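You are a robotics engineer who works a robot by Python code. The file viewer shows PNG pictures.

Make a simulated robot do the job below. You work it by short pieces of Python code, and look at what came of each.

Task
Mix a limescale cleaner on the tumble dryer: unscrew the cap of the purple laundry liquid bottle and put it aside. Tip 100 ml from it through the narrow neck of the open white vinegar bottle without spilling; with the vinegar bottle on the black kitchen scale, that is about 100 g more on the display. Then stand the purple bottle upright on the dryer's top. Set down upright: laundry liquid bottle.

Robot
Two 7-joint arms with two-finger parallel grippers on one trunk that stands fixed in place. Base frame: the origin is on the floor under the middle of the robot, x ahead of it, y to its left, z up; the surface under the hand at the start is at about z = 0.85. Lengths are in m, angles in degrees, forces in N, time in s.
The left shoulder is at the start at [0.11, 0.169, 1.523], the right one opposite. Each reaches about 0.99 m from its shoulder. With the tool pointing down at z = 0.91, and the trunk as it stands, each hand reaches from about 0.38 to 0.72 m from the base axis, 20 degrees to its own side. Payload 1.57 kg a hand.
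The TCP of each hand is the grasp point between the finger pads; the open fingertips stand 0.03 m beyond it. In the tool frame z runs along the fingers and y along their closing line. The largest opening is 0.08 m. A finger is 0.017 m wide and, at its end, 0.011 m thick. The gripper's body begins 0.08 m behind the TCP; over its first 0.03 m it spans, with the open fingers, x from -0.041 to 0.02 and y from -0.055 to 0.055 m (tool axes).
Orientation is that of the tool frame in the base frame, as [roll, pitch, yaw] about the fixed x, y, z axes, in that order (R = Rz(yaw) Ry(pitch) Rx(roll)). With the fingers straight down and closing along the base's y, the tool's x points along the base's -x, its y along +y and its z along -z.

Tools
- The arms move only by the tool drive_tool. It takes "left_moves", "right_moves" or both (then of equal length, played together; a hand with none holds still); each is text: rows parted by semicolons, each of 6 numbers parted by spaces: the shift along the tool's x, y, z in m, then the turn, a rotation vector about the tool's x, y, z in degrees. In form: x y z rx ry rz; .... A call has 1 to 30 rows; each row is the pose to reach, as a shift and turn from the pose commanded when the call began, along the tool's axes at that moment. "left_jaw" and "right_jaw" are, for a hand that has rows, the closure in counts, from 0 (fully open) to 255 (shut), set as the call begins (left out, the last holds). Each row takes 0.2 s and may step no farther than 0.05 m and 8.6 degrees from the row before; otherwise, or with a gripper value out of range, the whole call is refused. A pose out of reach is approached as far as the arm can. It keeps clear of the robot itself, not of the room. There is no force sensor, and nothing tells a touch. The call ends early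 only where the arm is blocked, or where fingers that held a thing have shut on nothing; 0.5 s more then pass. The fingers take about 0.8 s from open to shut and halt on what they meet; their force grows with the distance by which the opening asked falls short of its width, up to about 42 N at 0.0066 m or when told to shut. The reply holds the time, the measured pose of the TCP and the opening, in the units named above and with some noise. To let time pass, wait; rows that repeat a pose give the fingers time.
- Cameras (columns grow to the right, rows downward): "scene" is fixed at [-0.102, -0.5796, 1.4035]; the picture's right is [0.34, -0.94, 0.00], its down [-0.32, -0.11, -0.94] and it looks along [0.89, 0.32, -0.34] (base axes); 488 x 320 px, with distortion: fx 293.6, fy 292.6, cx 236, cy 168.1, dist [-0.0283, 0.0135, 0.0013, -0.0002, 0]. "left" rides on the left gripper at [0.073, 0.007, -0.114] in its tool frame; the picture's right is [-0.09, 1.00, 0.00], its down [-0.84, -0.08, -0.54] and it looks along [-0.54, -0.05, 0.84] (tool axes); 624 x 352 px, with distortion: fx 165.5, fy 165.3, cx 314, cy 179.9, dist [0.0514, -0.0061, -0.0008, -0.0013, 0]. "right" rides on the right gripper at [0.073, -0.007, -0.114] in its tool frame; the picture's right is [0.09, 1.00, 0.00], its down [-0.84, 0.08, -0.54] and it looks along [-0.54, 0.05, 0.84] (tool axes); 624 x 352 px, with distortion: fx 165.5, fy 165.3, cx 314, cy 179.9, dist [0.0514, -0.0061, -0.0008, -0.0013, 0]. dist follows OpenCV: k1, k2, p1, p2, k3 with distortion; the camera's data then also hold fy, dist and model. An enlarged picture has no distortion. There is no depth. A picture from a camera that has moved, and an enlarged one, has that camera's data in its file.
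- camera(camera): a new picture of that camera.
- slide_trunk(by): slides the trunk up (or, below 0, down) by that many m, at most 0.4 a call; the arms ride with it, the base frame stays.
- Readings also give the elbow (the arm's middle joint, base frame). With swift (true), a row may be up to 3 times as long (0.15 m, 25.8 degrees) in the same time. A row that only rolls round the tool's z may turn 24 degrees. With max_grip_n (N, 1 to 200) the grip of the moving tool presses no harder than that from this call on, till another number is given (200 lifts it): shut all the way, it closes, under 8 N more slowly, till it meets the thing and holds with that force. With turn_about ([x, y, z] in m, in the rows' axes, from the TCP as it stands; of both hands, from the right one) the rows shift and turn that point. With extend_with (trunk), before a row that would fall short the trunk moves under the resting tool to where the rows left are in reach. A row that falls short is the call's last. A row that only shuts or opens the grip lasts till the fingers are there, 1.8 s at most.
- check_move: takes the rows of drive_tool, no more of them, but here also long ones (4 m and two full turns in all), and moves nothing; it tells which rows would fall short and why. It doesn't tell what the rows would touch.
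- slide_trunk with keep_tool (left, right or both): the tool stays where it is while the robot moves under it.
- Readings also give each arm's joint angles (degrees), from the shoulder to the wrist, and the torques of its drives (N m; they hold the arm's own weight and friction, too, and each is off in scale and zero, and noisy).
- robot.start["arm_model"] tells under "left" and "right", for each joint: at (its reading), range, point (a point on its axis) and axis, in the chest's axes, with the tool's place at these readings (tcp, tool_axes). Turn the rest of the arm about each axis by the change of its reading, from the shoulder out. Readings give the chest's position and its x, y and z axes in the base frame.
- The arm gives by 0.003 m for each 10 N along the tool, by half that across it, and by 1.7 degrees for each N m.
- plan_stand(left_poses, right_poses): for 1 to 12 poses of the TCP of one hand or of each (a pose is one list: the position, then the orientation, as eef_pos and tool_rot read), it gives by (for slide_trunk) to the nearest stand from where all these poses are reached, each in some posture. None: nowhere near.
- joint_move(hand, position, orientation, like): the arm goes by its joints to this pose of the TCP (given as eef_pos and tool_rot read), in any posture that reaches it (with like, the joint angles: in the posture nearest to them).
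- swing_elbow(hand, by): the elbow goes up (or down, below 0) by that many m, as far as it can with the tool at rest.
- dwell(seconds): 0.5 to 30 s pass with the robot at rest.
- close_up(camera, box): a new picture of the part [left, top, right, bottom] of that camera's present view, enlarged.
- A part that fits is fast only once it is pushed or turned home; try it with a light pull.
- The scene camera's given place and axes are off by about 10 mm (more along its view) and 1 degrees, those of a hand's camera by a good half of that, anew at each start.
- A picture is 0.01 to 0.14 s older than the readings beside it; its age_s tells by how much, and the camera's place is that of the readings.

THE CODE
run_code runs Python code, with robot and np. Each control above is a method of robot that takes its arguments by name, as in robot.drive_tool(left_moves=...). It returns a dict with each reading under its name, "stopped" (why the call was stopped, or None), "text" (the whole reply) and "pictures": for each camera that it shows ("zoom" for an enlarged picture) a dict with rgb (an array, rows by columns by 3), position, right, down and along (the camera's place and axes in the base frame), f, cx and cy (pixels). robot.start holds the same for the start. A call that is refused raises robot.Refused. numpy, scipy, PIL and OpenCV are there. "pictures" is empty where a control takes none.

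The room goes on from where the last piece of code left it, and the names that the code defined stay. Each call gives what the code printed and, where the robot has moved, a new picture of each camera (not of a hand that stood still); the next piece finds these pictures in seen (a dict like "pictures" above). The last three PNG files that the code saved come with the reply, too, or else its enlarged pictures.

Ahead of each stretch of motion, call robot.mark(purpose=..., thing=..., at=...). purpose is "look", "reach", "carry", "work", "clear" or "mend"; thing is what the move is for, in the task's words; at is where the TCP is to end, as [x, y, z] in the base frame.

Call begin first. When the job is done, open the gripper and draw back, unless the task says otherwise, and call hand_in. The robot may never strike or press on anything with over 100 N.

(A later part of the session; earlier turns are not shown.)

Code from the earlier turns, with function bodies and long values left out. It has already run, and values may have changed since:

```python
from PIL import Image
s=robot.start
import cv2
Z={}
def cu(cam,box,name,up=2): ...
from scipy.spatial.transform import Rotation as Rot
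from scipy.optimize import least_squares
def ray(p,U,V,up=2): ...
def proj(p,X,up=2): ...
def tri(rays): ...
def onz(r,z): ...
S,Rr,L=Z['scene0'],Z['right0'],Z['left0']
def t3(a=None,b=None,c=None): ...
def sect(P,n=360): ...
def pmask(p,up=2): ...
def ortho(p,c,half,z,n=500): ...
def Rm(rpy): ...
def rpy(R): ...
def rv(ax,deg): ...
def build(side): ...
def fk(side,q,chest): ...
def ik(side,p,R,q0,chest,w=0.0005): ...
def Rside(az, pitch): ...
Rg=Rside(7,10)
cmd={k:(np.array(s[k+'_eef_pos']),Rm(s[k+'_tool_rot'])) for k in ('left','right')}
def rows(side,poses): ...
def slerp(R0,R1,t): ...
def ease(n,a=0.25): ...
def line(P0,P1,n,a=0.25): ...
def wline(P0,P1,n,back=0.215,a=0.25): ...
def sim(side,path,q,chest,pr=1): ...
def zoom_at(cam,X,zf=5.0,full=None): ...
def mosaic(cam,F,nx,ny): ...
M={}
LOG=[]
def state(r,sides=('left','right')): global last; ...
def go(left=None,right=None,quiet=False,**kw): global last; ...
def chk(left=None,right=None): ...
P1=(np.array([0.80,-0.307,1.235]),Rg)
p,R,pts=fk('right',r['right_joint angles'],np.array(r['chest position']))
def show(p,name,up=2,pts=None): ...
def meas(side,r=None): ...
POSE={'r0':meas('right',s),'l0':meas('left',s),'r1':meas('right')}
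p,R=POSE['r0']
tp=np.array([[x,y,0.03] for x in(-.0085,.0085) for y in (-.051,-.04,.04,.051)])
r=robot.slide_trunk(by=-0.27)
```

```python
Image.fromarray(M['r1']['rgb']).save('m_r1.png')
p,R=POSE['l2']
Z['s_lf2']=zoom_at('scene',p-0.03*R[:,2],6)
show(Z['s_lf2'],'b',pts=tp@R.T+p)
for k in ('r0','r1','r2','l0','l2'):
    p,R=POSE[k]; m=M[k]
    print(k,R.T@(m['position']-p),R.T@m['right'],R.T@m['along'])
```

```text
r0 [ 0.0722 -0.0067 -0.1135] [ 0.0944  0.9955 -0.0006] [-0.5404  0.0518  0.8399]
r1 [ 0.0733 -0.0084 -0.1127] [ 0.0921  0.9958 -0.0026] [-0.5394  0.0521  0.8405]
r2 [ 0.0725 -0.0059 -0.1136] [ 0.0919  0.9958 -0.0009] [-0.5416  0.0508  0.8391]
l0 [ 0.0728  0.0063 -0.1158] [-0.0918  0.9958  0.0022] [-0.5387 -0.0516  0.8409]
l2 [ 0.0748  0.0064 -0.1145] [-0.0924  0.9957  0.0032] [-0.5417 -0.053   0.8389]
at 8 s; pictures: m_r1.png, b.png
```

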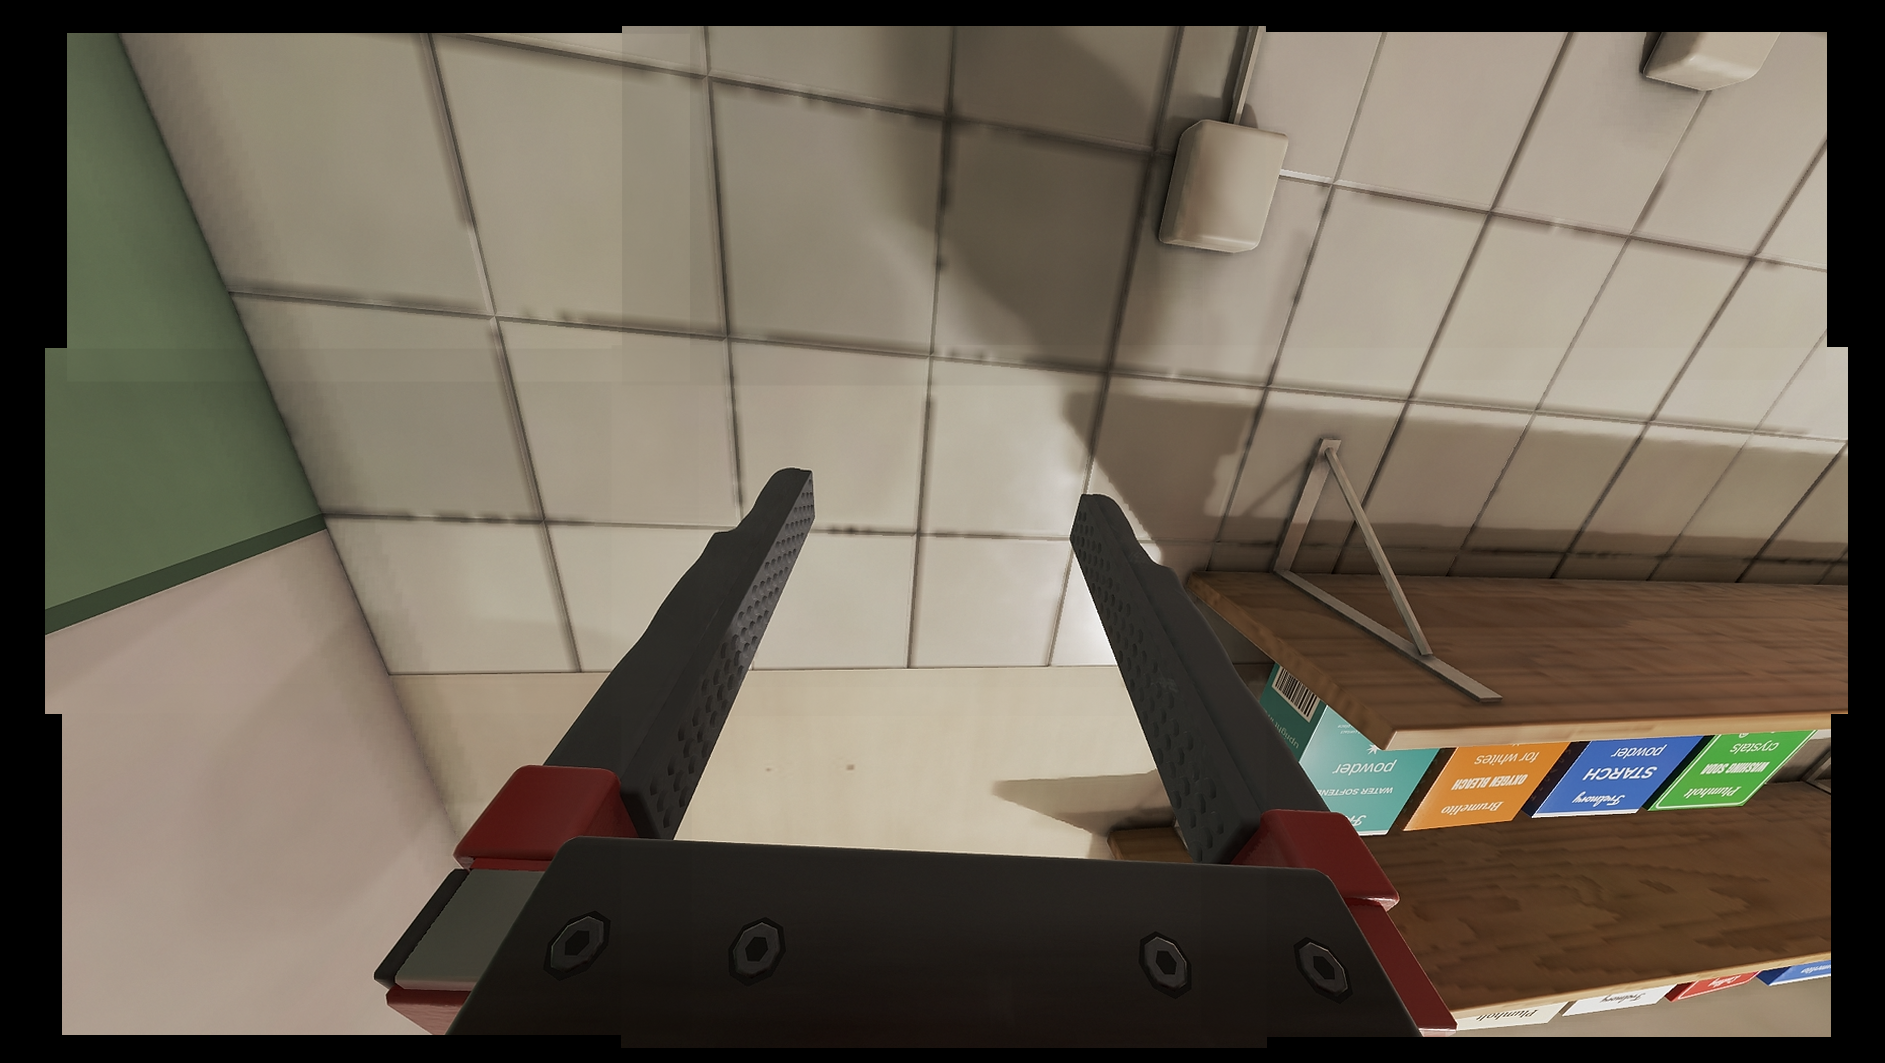

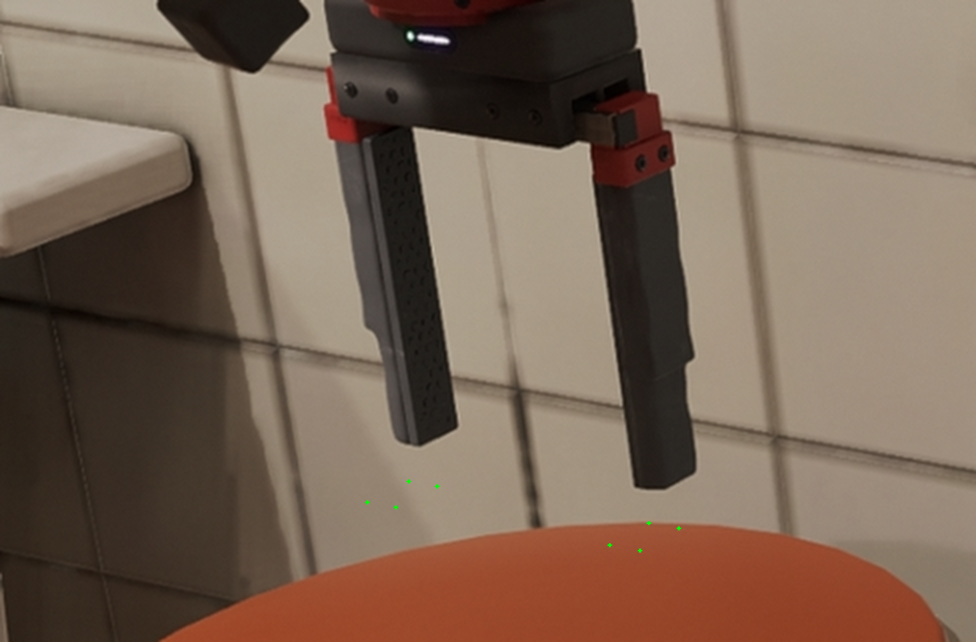

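```python
for i in range(3):
    p=robot.camera(camera='right')['pictures']['right']; print(p['position'],p['along'])
def camR(p):
    R=np.stack([p['right'],p['down'],p['along']],1); U,_,V=np.linalg.svd(R); return U@V
def mkmount(sg):
    al=np.array([-0.5400,0.0510*sg,0.8401]); al/=np.linalg.norm(al); ri=np.array([0.0930*sg,0.9957,0]); ri-=al*(ri@al); ri/=np.linalg.norm(ri)
    return np.array([0.073,-0.007*sg,-0.114]),np.stack([ri,np.cross(al,ri),al],1)
MOUNT={'right':mkmount(1),'left':mkmount(-1)}
def toolof(p,side):
    t,Rc=MOUNT[side]; R=camR(p)@Rc.T; return p['position']-R@t,R
TP={k:toolof(M[k],'right' if k[0]=='r' else 'left') for k in ('r0','r1','r2','l0','l2')}
for k in TP: print(k,TP[k][0],POSE[k][0],Rot.from_matrix(TP[k][1]@POSE[k][1].T).as_rotvec(degrees=True))
OBS=[] # (view, point, normalized xy, sigma)
def ob(view,pic,pt,U,V,up=1,sig=1.5):
    u=(U+0.5)/up-0.5; v=(V+0.5)/up-0.5
    OBS.append((view,pt,np.array([(u-pic['cx'])/pic['f'],(v-pic['cy'])/pic['f']]),sig/up/pic['f']))
T={'s2':{(0,1):(1069,236),(0,2):(1053,361),(0,3):(1038,473),(0,4):(1024,579),(1,1):(943,233),(1,2):(932,352),(1,3):(922,461),(1,4):(912,563),(2,1):(827,229),(2,2):(821,343),(2,3):(816,449),(3,1):(720,227),(3,2):(719,336),(3,3):(718,441),(4,1):(623,224),(4,2):(626,329),(4,3):(628,430),(4,4):(630,521),(5,2):(535,322),(5,3):(541,419),(5,4):(547,509),(5,5):(552,591)},
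'r2':{(0,4):(485,267),(0,3):(537,485),(0,2):(575,645),(1,4):(724,292),(1,3):(740,492),(1,1):(761,764),(2,2):(911,643),(2,1):(902,758),(3,4):(1118,333),(3,2):(1056,641),(3,1):(1032,751),(4,4):(1281,351),(4,3):(1228,513),(5,4):(1425,366),(5,3):(1358,519),(5,2):(1305,640)},
'r1':{(0,2):(495,316),(0,1):(544,521),(1,3):(709,76),(1,2):(728,337),(2,3):(948,117),(2,2):(931,356),(2,1):(918,534),(3,3):(1153,152),(3,2):(1109,373),(4,3):(1333,183),(4,2):(1268,387),(5,3):(1491,211),(5,2):(1409,400),(6,3):(1631,236),(6,2):(1535,411),(7,3):(1754,258),(7,2):(1650,421)}}
for v,d in T.items():
    for k,uv in d.items(): ob('s' if v[0]=='s' else v,M[v],('tile',)+k,*uv,sig=2)
for n,a,b,c in [('d1',(297,423),(657,201),(547,177)),('d2',(529,478),(499,182),(425,190)),('d3',(511,539),(474,103),(379,128)),('d4',(273,480),(639,124),(506,113))]:
    ob('s',Z['s_scale'],n,*a,2,2.5);ob('r0',Z['r_scale'],n,*b,2,2);ob('l0',Z['l_vin'],n,*c,2,2)
ob('s',Z['s_purple'],'cap',502,54,2,2.5);ob('r0',Z['r_purple'],'cap',496,601,2,2.5);ob('l0',Z['l_purple'],'cap',326,590,2,2.5)
ob('s',Z['s_purple'],'red',174,564,2,2.5);ob('r0',Z['r_purple'],'red',960,22,2,3);ob('l0',Z['l_purple'],'red',855,88,2,3);ob('r2',M['r2'],'red',1290,219,1,2);ob('l2',M['l2'],'red',461,716,1,2)
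ob('s',Z['s_vin'],'vin',497,98,2,2.5)
uv=proj(Z['r_vin'],np.array([0.6693+0.001,-0.4523-0.0017,1.1137]))[0]; ob('r0',Z['r_vin'],'vin',*uv,2,4)
ob('s',M['s0'],'green',255,761,1,1.5);ob('r0',M['r0'],'green',1397,329,1,2);ob('l0',M['l0'],'green',1105,258,1,2);ob('l2',M['l2'],'green',1194,277,1,2)
ob('r0',M['r0'],'star',557,341);ob('l0',M['l0'],'star',274,416)
ob('r0',M['r0'],'sinkspot',1656,377);ob('l0',M['l0'],'sinkspot',1435,244);ob('l2',M['l2'],'sinkspot',1684,255)
# finger tip corners ('tip',view,sx,sy)
for (sx,sy),uv in {(1,-1):(811,471),(-1,-1):(814,515),(1,1):(1082,494),(-1,1):(1070,540)}.items(): ob('r0',M['r0'],('tip','r0',sx,sy),*uv,1,1.2)
for (sx,sy),uv in {(1,-1):(790,484),(-1,-1):(803,529),(1,1):(1072,460),(-1,1):(1071,506)}.items(): ob('l0',M['l0'],('tip','l0',sx,sy),*uv,1,1.2)
for (sx,sy),uv in {(1,1):(357,447),(-1,1):(390,431),(1,-1):(647,481)}.items(): ob('s',Z['s_fing0'],('tip','r0',sx,sy),*uv,2,2.5)
for (sx,sy),uv in {(1,1):(419,447),(-1,1):(458,427),(1,-1):(634,487)}.items(): ob('s',Z['s_lf2'],('tip','l2',sx,sy),*uv,2,2.5)
for (j,sy),a,b,c in [((1,-1),(577,944),(421,1002),(535,116)),((0,-1),(757,951),(604,997),(493,110)),((0,1),(1165,964),(1095,988),(392,96)),((1,1),(1323,968),(1315,982),(351,90))]:
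    ob('r0',M['r0'],('scr','r0',j,sy),*a,1,2);ob('l0',M['l0'],('scr','l0',j,sy),*b,1,2.5);ob('s',Z['s_lf2'],('scr','l2',j,sy),*c,2,2.5)
S0=(np.array(S['position']),camR(S))
def pert(P,d): return P[0]+P[1]@d[:3],P[1]@Rot.from_rotvec(d[3:]).as_matrix()
def comp(A,B): return A[0]+A[1]@B[0],A[1]@B[1]
def inv(A): return -A[1].T@A[0],A[1].T
def BA(verbose=True):
    global CAL,PTS,TPC,GX
    names=sorted({o[1] for o in OBS if isinstance(o[1],str)}); views=list(TP)
    def nomcam(v): return S0 if v=='s' else comp(TP[v],MOUNT['right' if v[0]=='r' else 'left'])
    X0=[]
    for n in names:
        rs=[]
        for v,pt,xy,sg in OBS:
            if pt==n:
                c,R=nomcam(v); d=R@np.r_[xy,1]; rs.append((c,d/np.linalg.norm(d)))
        X0.append(tri(rs)[0])
    g0=np.array([1.13,-0.59,1.5,0.15,0.15,0, 0.0085,0.04,0.03, 0.02,0.02,0.037,-0.087]); gs=np.array([1,1,1,1,1,1, 0.0007,0.0002,0.0006, 0.002,0.01,0.01,0.01])
    nv=len(views)
    ps=np.r_[[.008,.008,.015],[.012]*3,([.004,.004,.007]+[.008]*3)*2,([.0006]*3+[.0012]*3)*nv,gs]
    def unpack(x):
        d=x[:len(ps)]*ps
        cal={'scene':pert(S0,d[:6]),'right':pert(MOUNT['right'],d[6:12]),'left':pert(MOUNT['left'],d[12:18])}
        tp={v:pert(TP[v],d[18+6*i:24+6*i]) for i,v in enumerate(views)}
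        return cal,tp,g0+d[18+6*nv:],dict(zip(names,x[len(ps):].reshape(-1,3)))
    def f(x):
        cal,tp,g,P=unpack(x)
        cams={v:comp(tp[v],cal['right' if v[0]=='r' else 'left']) for v in views}; cams['s']=cal['scene']
        res=[]
        for v,pt,xy,sg in OBS:
            if isinstance(pt,str): X=P[pt]
            elif pt[0]=='tile': X=np.array([g[0]+g[5]*pt[1]*.15,g[1]+g[3]*pt[1],g[2]-g[4]*pt[2]])
            elif pt[0]=='tip': X=tp[pt[1]][0]+tp[pt[1]][1]@np.array([g[6]*pt[2],g[7]*pt[3],g[8]])
            elif pt[0]=='scr': X=tp[pt[1]][0]+tp[pt[1]][1]@np.array([g[9],g[10+pt[2]]*pt[3],g[12]])
            c=cams[v][1].T@(X-cams[v][0]); res.append((c[:2]/c[2]-xy)/sg)
        return np.r_[np.concatenate(res),x[:len(ps)]]
    r=least_squares(f,np.r_[np.zeros(len(ps)),np.ravel(X0)],loss='soft_l1',f_scale=2,x_scale='jac')
    CAL,TPC,GX,PTS=unpack(r.x)
    sd=np.sqrt(np.diag(np.linalg.inv(r.jac.T@r.jac)))
    if verbose:
        print('rms',np.sqrt(np.mean(r.fun[:2*len(OBS)]**2)))
        for o,e in zip(OBS,r.fun[:2*len(OBS)].reshape(-1,2)):
            if np.abs(e).max()>1.8: print('  ',o[0],o[1],e)
        d=r.x[:len(ps)]*ps
        for i,n in enumerate(['scene','right','left']+views): print(n,np.round(d[6*i:6*i+3]*1e3,1),np.round(np.degrees(d[6*i+3:6*i+6]),2))
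        print(GX)
        for i,n in enumerate(names): print(n,PTS[n],np.round(sd[len(ps)+3*i:len(ps)+3*i+3]*1e3,1))
BA()
```

```text
[ 0.6775 -0.3281  0.9137] [0.9075 0.1616 0.3878]
[ 0.6775 -0.3281  0.9137] [0.9075 0.1616 0.3878]
[ 0.6775 -0.3281  0.9137] [0.9075 0.1616 0.3878]
r0 [ 0.655  -0.1692  1.1867] [ 0.6541 -0.1696  1.1872] [ 0.0098 -0.0256  0.0664]
r1 [ 0.8008 -0.3061  1.2355] [ 0.7994 -0.305   1.2361] [0.0817 0.0595 0.1041]
r2 [ 0.8006 -0.3061  0.966 ] [ 0.8003 -0.3072  0.9654] [ 0.0976 -0.0929  0.0205]
l0 [0.6549 0.1682 1.2716] [0.6549 0.169  1.2699] [-0.0924  0.0926  0.0846]
l2 [0.6532 0.1692 1.0015] [0.6548 0.1701 1.0009] [-0.1671 -0.1106  0.0526]
rms 0.41756439729935974
   r0 ('tip', 'r0', -1, 1) [-0.295  -2.5033]
scene [ 5.8  1.7 -7.1] [-0.45 -0.49 -0.85]
right [ 0.1 -5.2  5.9] [-0.23  0.28 -0.07]
left [ 6.1 -0.9 13.3] [ 0.5  -0.48 -0.07]
r0 [ 0.1  0.1 -0.2] [ 0.   -0.02  0.01]
r1 [-0.1  0.2 -0.1] [-0.01  0.   -0.01]
r2 [ 0.2 -0.   0. ] [0.   0.01 0.01]
l0 [-0.1  0.2  0.4] [-0.06 -0.    0.01]
l2 [-0.1 -0.4 -0.2] [ 0.02  0.01 -0.01]
[ 1.1013 -0.5796  1.5006  0.1503  0.15   -0.0008  0.0077  0.0407  0.0297  0.019   0.0185  0.0336 -0.0889]
cap [ 0.9103 -0.2945  1.0514] [1.3 0.8 0.9]
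d1 [ 0.5769 -0.4225  0.8684] [1.1 1.  1.2]
d2 [ 0.5769 -0.4823  0.8684] [1.2 1.1 1.2]
d3 [ 0.553  -0.4827  0.8679] [1.2 1.1 1.2]
d4 [ 0.5531 -0.4225  0.8679] [1.1 1.  1.2]
green [0.6384 0.3644 0.6615] [1.6 2.1 3.1]
red [ 0.8502 -0.2     0.8698] [1.1 0.7 0.8]
sinkspot [0.6701 0.8251 0.5848] [2.1 7.2 6.3]
star [ 0.6709 -0.4203  0.9506] [1.3 2.4 2.5]
vin [ 0.6705 -0.4521  1.1059] [0.9 1.  0.9]
at 8 s; pictures: none, as the robot has not moved
```

```python
import inspect
G0=np.array([1.13,-0.59,1.5,0.15,0.15,0, 0.008,0.0408,0.0298, 0.02,0.02,0.037,-0.087]); GS=np.array([1,1,1,1,1,1, 0.0007,0.0008,0.0006, 0.002,0.01,0.01,0.01])
def BA(verbose=True):
    global CAL,PTS,TPC,GX
    names=sorted({o[1] for o in OBS if isinstance(o[1],str)}); views=list(TP)
    def nomcam(v): return S0 if v=='s' else comp(TP[v],MOUNT['right' if v[0]=='r' else 'left'])
    X0=[]
    for n in names:
        rs=[]
        for v,pt,xy,sg in OBS:
            if pt==n:
                c,R=nomcam(v); d=R@np.r_[xy,1]; rs.append((c,d/np.linalg.norm(d)))
        X0.append(tri(rs)[0])
    nv=len(views)
    ps=np.r_[[.008,.008,.015],[.012]*3,([.004,.004,.007]+[.008]*3)*2,([.0006]*3+[.0012]*3)*nv,GS]
    def unpack(x):
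        d=x[:len(ps)]*ps
        cal={'scene':pert(S0,d[:6]),'right':pert(MOUNT['right'],d[6:12]),'left':pert(MOUNT['left'],d[12:18])}
        tp={v:pert(TP[v],d[18+6*i:24+6*i]) for i,v in enumerate(views)}
        return cal,tp,G0+d[18+6*nv:],dict(zip(names,x[len(ps):].reshape(-1,3)))
    def f(x):
        cal,tp,g,P=unpack(x)
        cams={v:comp(tp[v],cal['right' if v[0]=='r' else 'left']) for v in views}; cams['s']=cal['scene']
        res=[]
        for v,pt,xy,sg in OBS:
            if isinstance(pt,str): X=P[pt]
            elif pt[0]=='tile': X=np.array([g[0]+g[5]*pt[1]*.15,g[1]+g[3]*pt[1],g[2]-g[4]*pt[2]])
            elif pt[0]=='tip': X=tp[pt[1]][0]+tp[pt[1]][1]@np.array([g[6]*pt[2],g[7]*pt[3],g[8]])
            elif pt[0]=='scr': X=tp[pt[1]][0]+tp[pt[1]][1]@np.array([g[9],g[10+pt[2]]*pt[3],g[12]])
            c=cams[v][1].T@(X-cams[v][0]); res.append((c[:2]/c[2]-xy)/sg)
        return np.r_[np.concatenate(res),x[:len(ps)]]
    r=least_squares(f,np.r_[np.zeros(len(ps)),np.ravel(X0)],loss='soft_l1',f_scale=2,x_scale='jac')
    CAL,TPC,GX,PTS=unpack(r.x)
    sd=np.sqrt(np.diag(np.linalg.inv(r.jac.T@r.jac)))
    if verbose:
        print('rms',np.sqrt(np.mean(r.fun[:2*len(OBS)]**2)))
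        for o,e in zip(OBS,r.fun[:2*len(OBS)].reshape(-1,2)):
            if np.abs(e).max()>1.8: print('  ',o[0],o[1],e)
        d=r.x[:len(ps)]*ps
        for i,n in enumerate(['scene','right','left']+views): print(n,np.round(d[6*i:6*i+3]*1e3,1),np.round(np.degrees(d[6*i+3:6*i+6]),2))
        print(GX)
        for i,n in enumerate(names): print(n,PTS[n],np.round(sd[len(ps)+3*i:len(ps)+3*i+3]*1e3,1))
BA()
def cor(p,cam,view=None):
    if cam=='scene': c,R=CAL['scene']
    else: c,R=comp(TPC[view] if view else toolof(p,cam),CAL[cam])
    q=dict(p); q.update(position=c,right=R[:,0],down=R[:,1],along=R[:,2]); return q
V={'s':(cor(Z['s_purple'],'scene'),2),'r0':(cor(Z['r_purple'],'right','r0'),2),'l0':(cor(Z['l_purple'],'left','l0'),2),'r2':(cor(M['r2'],'right','r2'),1),'l2':(cor(M['l2'],'left','l2'),1)}
E={'s':[(390,280),(388,400),(386,560),(598,270),(592,400),(584,560)],'r0':[(783,160),(751,280),(717,390)],'l0':[(520,283),(410,380),(790,247),(700,348),(630,428)],'r2':[(864,200),(861,340),(859,470),(1053,200),(1033,340),(1014,480)],'l2':[(340,771),(200,892),(440,790),(330,903)]}
dat=[]
for k,es in E.items():
    for uv in es:
        o,d=ray(V[k][0],*uv,up=V[k][1]); d2=d[:2]/np.linalg.norm(d[:2]); n=np.array([-d2[1],d2[0]]); off=(o-PTS['cap'])[:2]@n
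        dat.append((n*np.sign(off),o[:2])); tt=((PTS['cap']-o)[:2]@d2)/np.linalg.norm(d[:2])
        print(k,round(np.degrees(np.arctan2(d2[1],d2[0])),1),round(off,4),round(o[2]+tt*d[2],3))
f=lambda P:np.r_[[(sect(P)@n).max()-o@n for n,o in dat],(P[5]-3)*0.002,(P[:2]-PTS['cap'][:2])*0.3]
rr=least_squares(f,[.91,-.295,.025,.035,.3,3],x_scale=[.01,.01,.01,.01,.3,1]); print(rr.x,np.degrees(rr.x[4]),np.round(rr.fun*1e3,1)); PS=rr.x
ims=[]
for k in ['s','r0','l0']:
    im=ortho(V[k][0],PS[:2],0.06,0.855)
    for x,y in sect(PS,90)-PS[:2]: cv2.circle(im,(int((.06-y)/.12*499),int((.06-x)/.12*499)),1,(255,255,0),-1)
    ims.append(im)
Image.fromarray(np.hstack(ims)).save('o1.png')
```

```text
rms 0.40729603277395127
   r0 ('tip', 'r0', -1, 1) [-0.0021 -2.4658]
scene [ 6.3  1.3 -7.9] [-0.48 -0.51 -0.84]
right [ 0.1 -5.1  5.3] [-0.21  0.28 -0.07]
left [ 6.2 -0.8 12.8] [ 0.52 -0.47 -0.07]
r0 [ 0.1  0.  -0.2] [-0.01 -0.01  0.01]
r1 [-0.2  0.1 -0.1] [-0.   -0.01 -0.01]
r2 [ 0.1 -0.1  0.1] [0.   0.01 0.01]
l0 [-0.1  0.2  0.4] [-0.06 -0.    0.01]
l2 [ 0.  -0.3 -0. ] [ 0.01  0.01 -0.01]
[ 1.101  -0.5799  1.5006  0.1504  0.1501 -0.0009  0.0078  0.041   0.0298  0.0191  0.0185  0.0337 -0.0893]
cap [ 0.9102 -0.2947  1.0514] [1.3 0.8 0.9]
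d1 [ 0.5765 -0.4228  0.8684] [1.1 1.  1.2]
d2 [ 0.5765 -0.4827  0.8684] [1.2 1.1 1.2]
d3 [ 0.5525 -0.4831  0.8679] [1.2 1.1 1.2]
d4 [ 0.5527 -0.4228  0.8679] [1.1 1.  1.2]
green [0.6379 0.3649 0.6614] [1.6 2.1 3.1]
red [ 0.8499 -0.2001  0.8696] [1.1 0.7 0.8]
sinkspot [0.6696 0.8257 0.585 ] [2.1 7.2 6.3]
star [ 0.6705 -0.4207  0.9507] [1.3 2.4 2.5]
vin [ 0.6703 -0.4525  1.1061] [0.9 1.  0.9]
s 18.0 0.0357 0.968
s 18.0 0.0353 0.922
s 18.0 0.0345 0.859
s 14.1 -0.0361 0.975
s 14.1 -0.0362 0.925
s 14.1 -0.0362 0.863
r0 -13.9 0.0359 0.86
r0 -13.8 0.0369 0.922
r0 -13.8 0.0364 0.97
l0 -58.7 -0.0279 0.93
l0 -58.7 -0.0278 0.982
l0 -53.0 0.0296 0.847
l0 -52.9 0.0306 0.912
l0 -52.8 0.0315 0.956
r2 -0.9 -0.0362 0.869
r2 -0.9 -0.0362 0.918
r2 -0.8 -0.0359 0.973
r2 17.1 0.0351 0.863
r2 17.1 0.0353 0.911
r2 17.3 0.0359 0.971
l2 -58.6 -0.0273 0.883
l2 -58.7 -0.0286 0.964
l2 -52.6 0.0329 0.869
l2 -52.9 0.0297 0.951
[ 0.9114 -0.2946  0.0284  0.035   0.4594  2.9553] 26.32234511610869 [-0.4  0.   0.8 -0.1 -0.2 -0.2  0.4 -0.6 -0.1  0.   0.1  1.2  0.3 -0.7  0.1  0.1  0.4  0.2  0.1 -0.6  0.6 -0.7 -2.   1.1 -0.1  0.3  0. ]
at 8 s; pictures: o1.png
```

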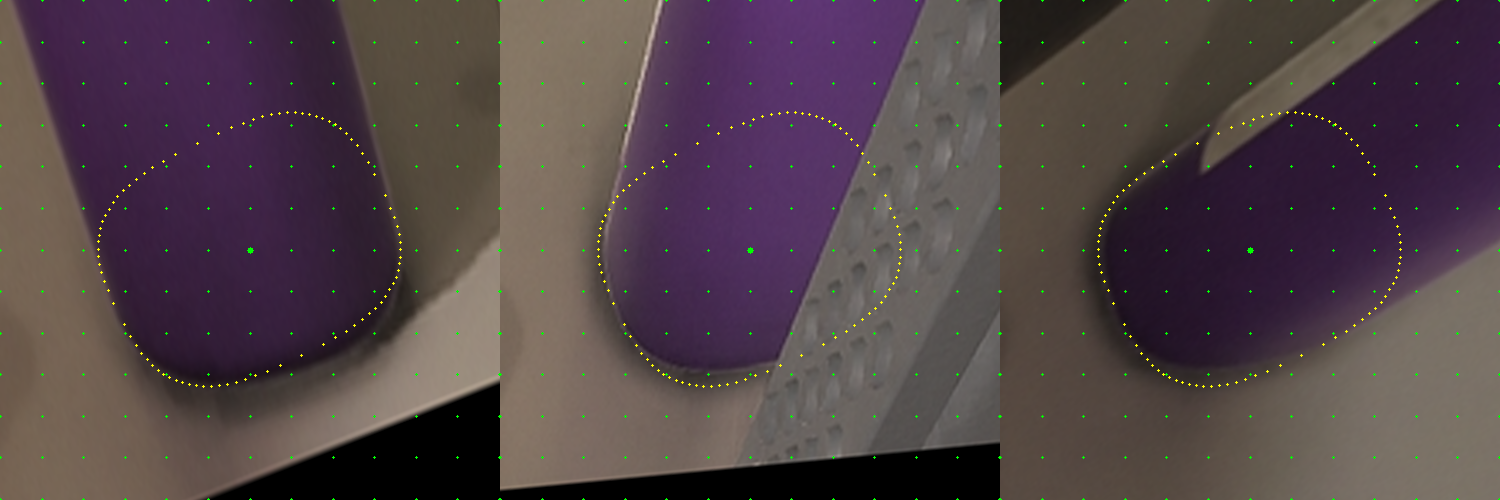

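```python
B0=np.array([0.9105,-0.2946,0.85])
p,R=TPC['r2']; print(p,cmd['right'][0],R.T@(B0+[0,0,0.1]-p))
Rg=Rside(10,10)
G=np.array([0.9095,-0.2952,0.953])
P0=cmd['right']
path=[]
for t in ease(9):
    R=slerp(P0[1],Rg,min(1,t*1.6)); p=P0[0]+(G-P0[0])*t
    lat=R[:,1]@(G-p); p=p+R[:,1]*lat*min(1,t*2.5)
    path.append((p,R)); print(p,R.T@(B0+[0,0,0.103]-p))
print(chk(right=path))
q,pp=sim('right',path,last['right_joint angles'],np.array(last['chest position']),3); print(pp[-1][8:])
```

```text
[ 0.8007 -0.3062  0.9659] [ 0.8   -0.307  0.965] [-0.0033 -0.002   0.1115]
[ 0.8036 -0.3068  0.9646] [-0.0072 -0.0012  0.1079]
[ 0.8145 -0.3063  0.9634] [-0.0065 -0.0012  0.097 ]
[ 0.8307 -0.3058  0.9617] [-0.0055 -0.0005  0.0808]
[ 0.8471 -0.3051  0.9599] [-0.0044  0.0004  0.0644]
[ 0.8634 -0.3031  0.9581] [-0.0033  0.0004  0.0481]
[ 0.8794 -0.3005  0.9563] [-0.0022  0.0004  0.0317]
[ 0.8952 -0.2977  0.9546] [-0.0011  0.0004  0.0156]
[ 0.9059 -0.2958  0.9534] [-0.0004  0.0004  0.0047]
[ 0.9095 -0.2952  0.953 ] [-0.0002  0.0004  0.0011]
every row is in reach
1 [ 0.804 -0.307  0.965] [ 51.  12. -27.  19.   9. -19. -50.] 0.0 0.0 elbow [ 0.404 -0.245  0.937] low [ 0.352 -0.223  0.925]
4 [ 0.847 -0.305  0.96 ] [ 49.  16. -22.  14.  21. -14. -47.] 0.0 0.0 elbow [ 0.428 -0.283  0.95 ] low [ 0.373 -0.266  0.943]
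7 [ 0.895 -0.298  0.955] [ 38.  21. -14.   8.  43. -10. -55.] 0.0 0.0 elbow [ 0.465 -0.302  0.979] low [ 0.409 -0.289  0.978]
9 [ 0.91  -0.295  0.953] [ 32.  23. -10.   6.  53.  -9. -62.] 0.0 0.0 elbow [ 0.478 -0.301  0.99 ] low [ 0.759 -0.322  0.98 ]
[[ 0.4221 -0.2875  0.9923]
 [ 0.478  -0.3007  0.99  ]
 [ 0.5337 -0.3147  0.9936]
 [ 0.5866 -0.3277  0.9969]
 [ 0.6438 -0.3338  0.9959]
 [ 0.7009 -0.3319  0.9903]
 [ 0.7591 -0.3217  0.9799]]
at 8 s; pictures: scene
```

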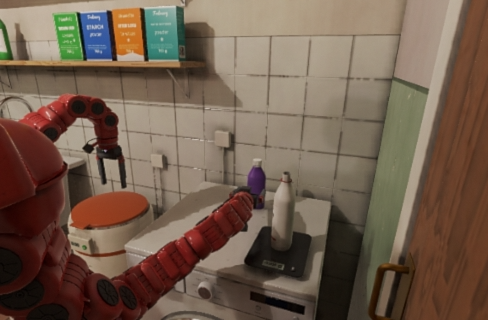

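```python
robot.mark(purpose='reach',thing='purple laundry liquid bottle',at=[float(v) for v in G])
r=go(right=path)
p=robot.close_up(camera='right',box=[160,0,470,300])['pictures']['zoom']; Z['r3']=p
pc=cor(p,'right')
PS=np.array([0.9105,-0.2946,0.0265,0.0355,np.radians(16),3])
ring=lambda c,r,z,n=40:np.array([[c[0]+r*np.cos(t),c[1]+r*np.sin(t),z] for t in np.linspace(0,2*np.pi,n)])
show(pc,'a',pts=np.r_[np.c_[sect(PS,60),np.full(60,0.953)],ring(PS,0.0172,1.0514)])
print(toolof(p,'right'))
```

```text
t 11.0 stopped None chest [0.0045, -0.0013, 1.1678]
right [ 0.9075 -0.2948  0.9544] [179.4, 79.8, -170.6] open 0.0799 err mm [-2.   0.4  1.4] deg [ 0.07  0.21 -0.01]
   q [39.5, 22.9, -14.7, 5.5, 48.9, -8.7, -60.3] tau [0.68, 17.03, -3.78, 2.45, 0.5, 0.7, 0.13] elbow [0.4722, -0.3041, 0.9961]
(array([ 0.9077, -0.2942,  0.953 ]), array([[-0.1737, -0.175 ,  0.9691],
       [-0.0276,  0.9846,  0.1729],
       [-0.9844,  0.0032, -0.1759]]))
at 11 s; pictures: scene, right, a.png
```

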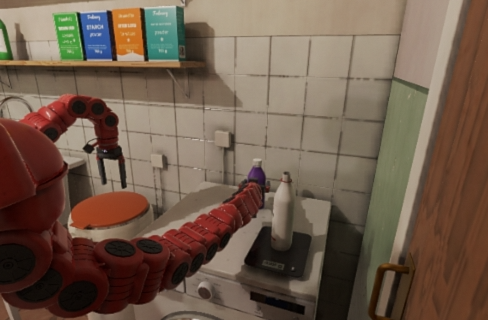

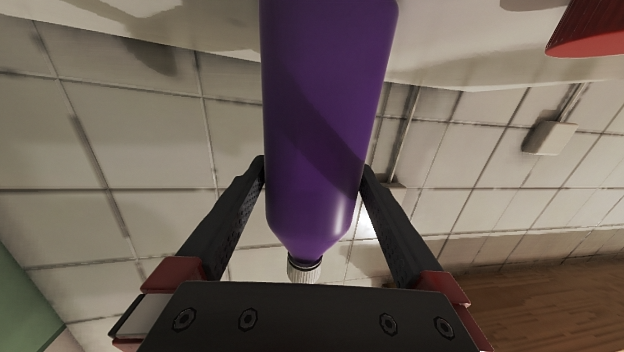

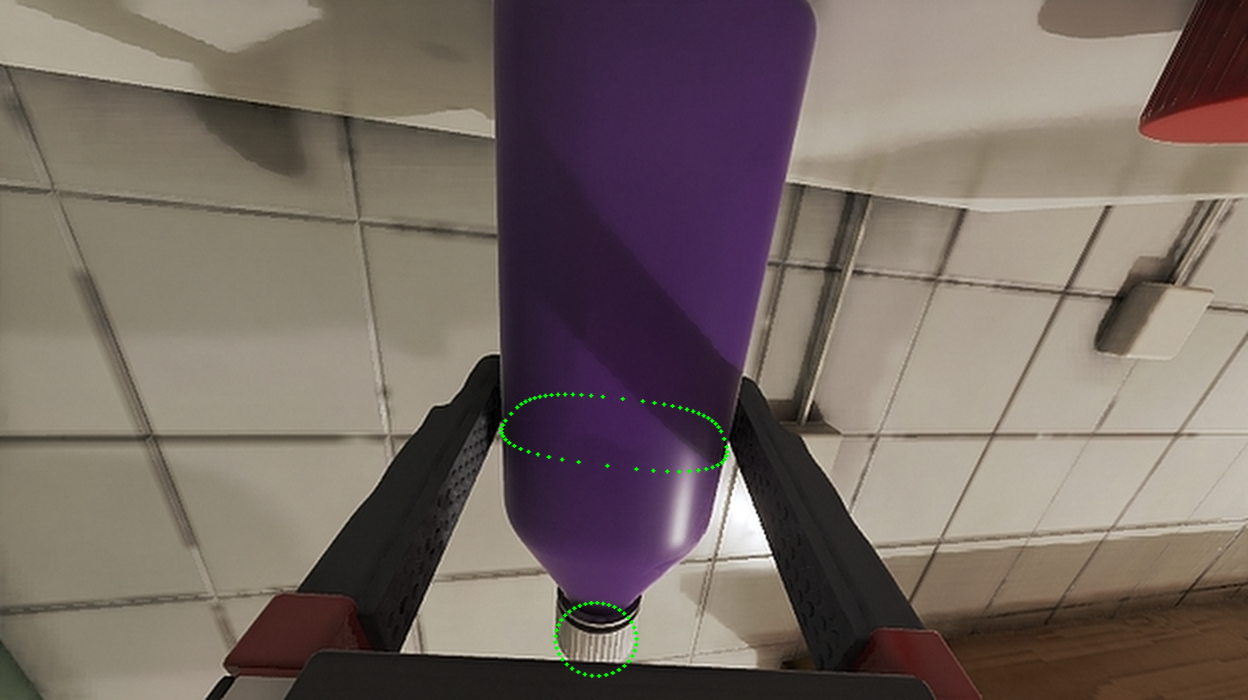

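```python
r=go(right=[cmd['right']],right_jaw=255)
p=robot.close_up(camera='right',box=[160,0,470,300])['pictures']['zoom']; Z['r4']=p
GP=toolof(p,'right'); GM=meas('right'); print(GP[0],GM[0])
Z['r4cap']=robot.close_up(camera='right',box=[252,235,356,293])['pictures']['zoom']
show(cor(p,'right'),'a',pts=np.r_[np.c_[sect(PS,60),np.full(60,0.953)],ring(PS,0.0172,1.0514)])
def bez(ps,t):
    ps=[np.array(p,float) for p in ps]
    while len(ps)>1: ps=[a+(b-a)*t for a,b in zip(ps,ps[1:])]
    return ps[0]
def carry(az,W,n=18):
    P0=cmd['right']
    return [(bez([P0[0],P0[0]+[0,0,0.05],[0.78,-0.29,0.995],[0.68,-0.17,W[2]],W],t),slerp(P0[1],Rside(az,10),max(0,(t-0.2)/0.8))) for t in ease(n,0.2)]
W=np.array([0.62,-0.075,0.983])
for az in (15,25,35,45):
    path=carry(az,W); print(az,chk(right=path))
    q,pp=sim('right',path,last['right_joint angles'],np.array(last['chest position']),6); print(pp[-1][8:])
```

```text
t 13.0 stopped None chest [0.0045, -0.0022, 1.1691]
right [ 0.908  -0.2946  0.9547] [178.5, 80.0, -171.5] open 0.071 err mm [-1.5  0.6  1.7] deg [ 0.26  0.04 -0.02]
   q [39.6, 23.0, -14.8, 5.5, 48.8, -8.6, -60.1] tau [0.21, 16.54, -3.37, 2.3, 0.57, 0.36, 0.05] elbow [0.4722, -0.3041, 0.9961]
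[ 0.9089 -0.2947  0.9545] [ 0.908  -0.2946  0.9547]
15 right hand would fall short: row 15, 16, 17, 18 (row 15: joint 4 at its end (1 is at the shoulder); short by 0.009 m and 0.0 degrees; the last pose is in reach with the trunk moved by 0.05 m; with extend_with the robot looks for a place from which the rows are in reach)
1 [ 0.909 -0.295  0.955] [ 36.  23. -13.   5.  53.  -8. -63.] 0.0 0.0 elbow [ 0.477 -0.305  0.997] low [ 0.759 -0.322  0.982]
7 [ 0.836 -0.275  0.989] [ 68.  15. -36.  10.   6. -13. -47.] 0.0001 0.0 elbow [ 0.412 -0.276  0.988] low [ 0.299 -0.261  0.976]
13 [ 0.684 -0.161  0.986] [ 14.   5. -36.  34. -14. -27. -63.] 0.0 0.0 elbow [ 0.329 -0.078  0.959] low [ 0.224 -0.062  0.932]
18 [ 0.62  -0.075  0.983] [ -3.   2.   7.  37.  17. -23.   6.] 0.0114 1.9 elbow [ 0.283 -0.191  0.861] low [ 0.232 -0.199  0.835]
[[ 0.2323 -0.1992  0.8348]
 [ 0.2831 -0.1915  0.8605]
 [ 0.3076 -0.1787  0.911 ]
 [ 0.3309 -0.1665  0.9588]
 [ 0.373  -0.15    0.9944]
 [ 0.4257 -0.1326  1.0093]
 [ 0.4828 -0.1163  1.0006]]
25 right hand would fall short: row 17, 18 (row 17: joint 4 at its end (1 is at the shoulder); short by 0.01 m and 0.0 degrees; the last pose is in reach with the trunk moved by 0.05 m; with extend_with the robot looks for a place from which the rows are in reach)
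1 [ 0.909 -0.295  0.955] [ 36.  23. -13.   5.  53.  -8. -63.] 0.0 0.0 elbow [ 0.477 -0.305  0.997] low [ 0.759 -0.322  0.982]
7 [ 0.836 -0.275  0.989] [ 71.  17. -36.   8.  11. -13. -49.] 0.0001 0.0 elbow [ 0.411 -0.291  0.993] low [ 0.297 -0.276  0.983]
13 [ 0.684 -0.161  0.986] [ 22.   5. -36.  33.  -8. -30. -66.] 0.0 0.0 elbow [ 0.342 -0.105  0.958] low [ 0.238 -0.078  0.932]
18 [ 0.62  -0.075  0.983] [  6.   3.   2.  37.  32. -26.  -9.] 0.0004 0.1 elbow [ 0.29  -0.199  0.864] low [ 0.24  -0.195  0.836]
[[ 0.2395 -0.1952  0.8361]
 [ 0.2896 -0.1986  0.8642]
 [ 0.3129 -0.1975  0.9168]
 [ 0.3351 -0.1963  0.9666]
 [ 0.3768 -0.1846  1.0045]
 [ 0.4285 -0.1647  1.02  ]
 [ 0.482  -0.1397  1.0096]]
35 every row is in reach
1 [ 0.909 -0.295  0.955] [ 36.  23. -13.   5.  53.  -8. -63.] 0.0 0.0 elbow [ 0.477 -0.305  0.997] low [ 0.759 -0.322  0.982]
7 [ 0.836 -0.275  0.989] [ 72.  18. -36.   7.  18. -12. -52.] 0.0 0.0 elbow [ 0.411 -0.305  0.999] low [ 0.297 -0.29   0.991]
13 [ 0.684 -0.161  0.986] [ 31.   6. -36.  31.  -2. -33. -67.] 0.0 0.0 elbow [ 0.354 -0.134  0.958] low [ 0.252 -0.099  0.933]
18 [ 0.62  -0.075  0.983] [  9.   4. -30.  37.   5. -35. -59.] 0.0 0.0 elbow [ 0.308 -0.088  0.928] low [ 0.204 -0.068  0.904]
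[[ 0.2613 -0.0628  0.9071]
 [ 0.3085 -0.0881  0.928 ]
 [ 0.3266 -0.1334  0.9586]
 [ 0.344  -0.1762  0.9876]
 [ 0.3899 -0.2011  1.0116]
 [ 0.4466 -0.1965  1.0203]
 [ 0.495  -0.1626  1.0098]]
45 every row is in reach
1 [ 0.909 -0.295  0.955] [ 36.  23. -13.   5.  53.  -8. -63.] 0.0 0.0 elbow [ 0.477 -0.305  0.997] low [ 0.759 -0.322  0.982]
7 [ 0.836 -0.275  0.989] [ 71.  18. -34.   7.  23. -13. -55.] 0.0 0.0 elbow [ 0.413 -0.312  0.999] low [ 0.3   -0.295  0.992]
13 [ 0.684 -0.161  0.986] [ 40.   6. -36.  29.   4. -35. -68.] 0.0 0.0 elbow [ 0.365 -0.166  0.957] low [ 0.265 -0.124  0.934]
18 [ 0.62  -0.075  0.983] [ 22.   4. -33.  34.   9. -39. -64.] 0.0 0.0 elbow [ 0.333 -0.116  0.939] low [ 0.231 -0.084  0.917]
[[ 0.2883 -0.0858  0.9208]
 [ 0.3334 -0.1164  0.9392]
 [ 0.3506 -0.1645  0.9655]
 [ 0.367  -0.2101  0.9907]
 [ 0.4142 -0.2347  1.0126]
 [ 0.4703 -0.2247  1.0203]
 [ 0.512  -0.1829  1.0098]]
at 13 s; pictures: scene, right, a.png
```

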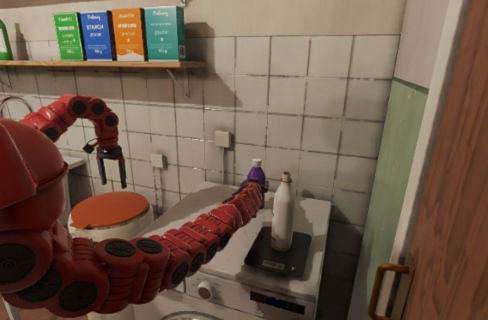

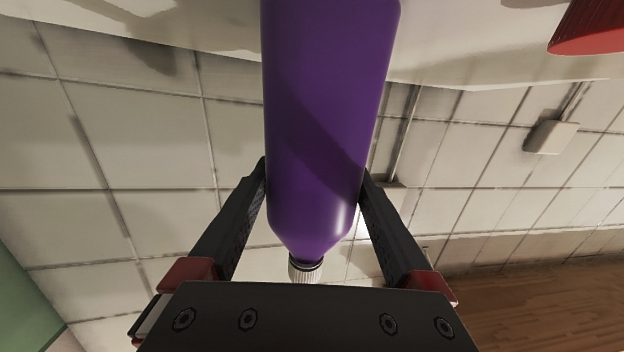

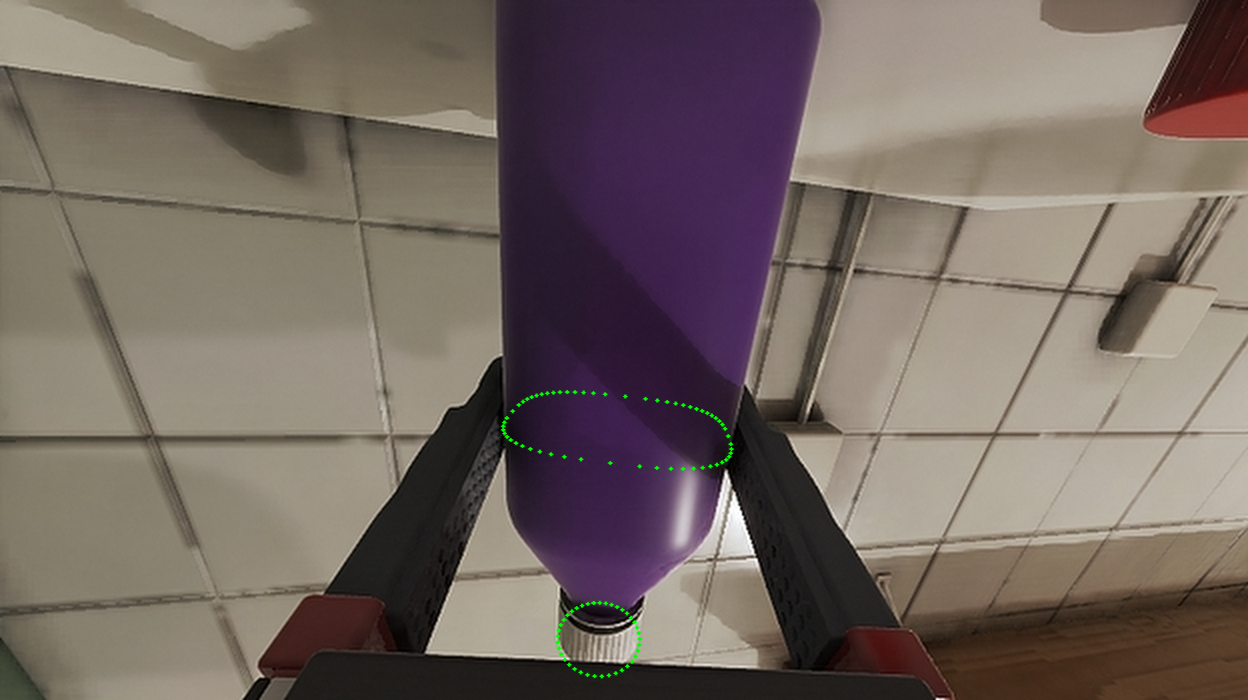

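```python
Gp=((GP[0]+GM[0])/2,slerp(GP[1],GM[1],.5))
BT=comp(inv(Gp),(B0,rv([0,0,1],16)))   # bottle frame in the right tool's frame
print(BT)
robot.mark(purpose='carry',thing='purple laundry liquid bottle',at=[0.62,-0.075,0.983])
P0=cmd['right']
r=go(right=line(P0,(P0[0]+[-0.01,0,0.035],P0[1]),4))
Z['r5cap']=robot.close_up(camera='right',box=[252,235,356,293])['pictures']['zoom']
Image.fromarray(np.vstack([Z['r4cap']['rgb'],Z['r5cap']['rgb']])).save('a.png')
q=np.array(r['right_joint angles']);ch=np.array(r['chest position'])
Jz=np.array([(fk('right',q+np.eye(7)[i]*0.01,ch)[0][2]-fk('right',q,ch)[0][2])/np.radians(0.01) for i in range(7)])
print(Jz*9.81, np.array(r['right_joint torques'])-np.array(LOG[-3]['right_joint torques']))
```

```text
(array([ 0.1026, -0.0009,  0.0203]), array([[-0.1737,  0.0238, -0.9845],
       [ 0.1056,  0.9944,  0.0054],
       [ 0.9791, -0.1031, -0.1752]]))
t 14.4 stopped None chest [0.0049, -0.0023, 1.1691]
right [ 0.9001 -0.2935  0.9896] [178.3, 79.8, -171.5] open 0.071 err mm [0.6 1.7 1.6] deg [0.26 0.25 0.17]
   q [51.5, 24.4, -22.7, 4.3, 39.0, -7.9, -51.5] tau [-0.28, 20.39, -5.26, 7.78, 0.77, 1.98, 0.02] elbow [0.4644, -0.3168, 1.0226]
[ 0.     16.3664 -2.9859 19.7153  0.8359  4.9317 -0.0003] [-0.96  3.36 -1.48  5.33  0.27  1.28 -0.11]
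at 14 s; pictures: scene, right, a.png
```

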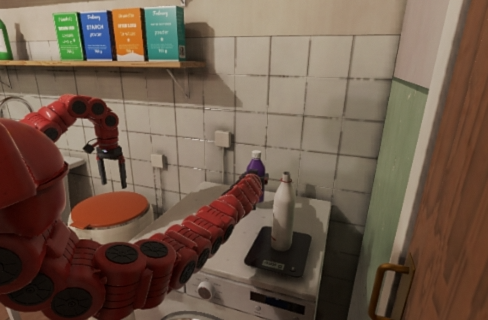

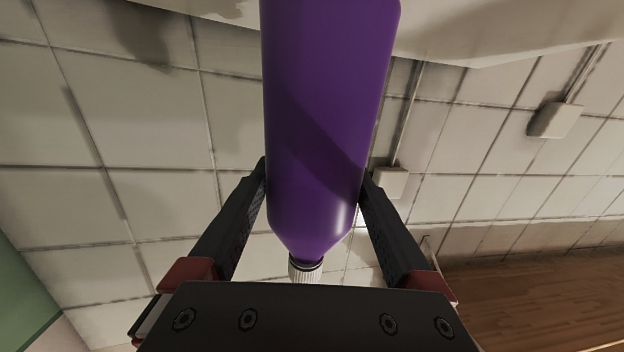

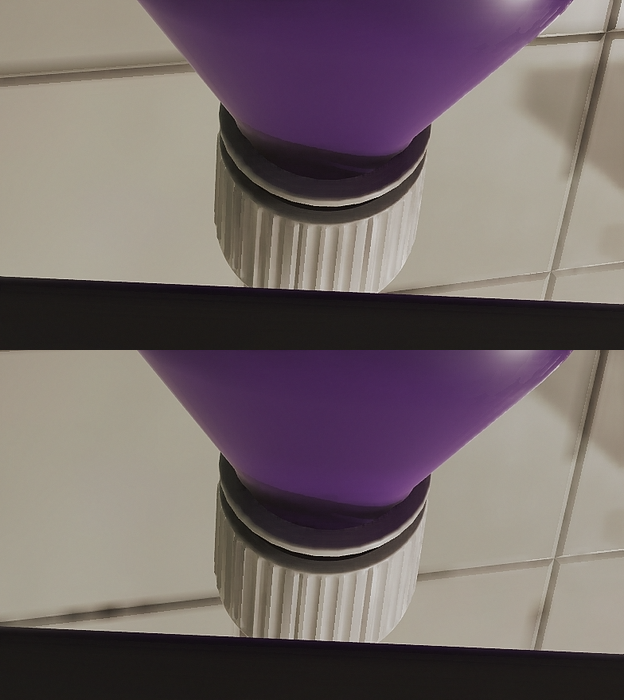

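```python
P0=cmd['right']; A=np.array([0.76,-0.225,0.985])
path=[(bez([P0[0],[0.82,-0.285,0.987],A],t),slerp(P0[1],Rside(17,10),t)) for t in ease(9)]
c=chk(right=path); print(c)
if 'every' in c:
    r=go(right=path)
    q=np.array(r['right_joint angles']);ch=np.array(r['chest position'])
    for dz in np.arange(0.02,0.21,0.02):
        q,e,er=ik('right',*cmd['right'],q,ch+[0,0,dz])
    print(q,e,er); print(fk('right',q,ch+[0,0,0.2])[2][7:])
```

```text
every row is in reach
t 16.9 stopped None chest [0.0051, 0.0018, 1.167]
right [ 0.7608 -0.2234  0.9851] [-179.9, 80.0, -162.9] open 0.071 err mm [0.8 1.6 0.1] deg [-0.02 -0.01  0.  ]
   q [40.5, 8.7, -30.5, 25.2, 3.6, -25.7, -55.0] tau [-0.4, 16.77, -10.68, 3.72, 2.3, 1.83, 0.05] elbow [0.3864, -0.1805, 0.9445]
[ 51.2371   6.2894 -21.779   15.5713  37.7388 -16.6216 -83.9456] 1.6627703374251806e-05 0.006158305136242612
[[ 0.2479 -0.1803  1.0765]
 [ 0.2992 -0.19    1.0524]
 [ 0.351  -0.2111  1.0389]
 [ 0.3994 -0.242   1.037 ]
 [ 0.4455 -0.2712  1.0353]
 [ 0.5005 -0.2872  1.0302]
 [ 0.5575 -0.2869  1.0223]
 [ 0.614  -0.2696  1.0119]]
at 17 s; pictures: scene, right
```

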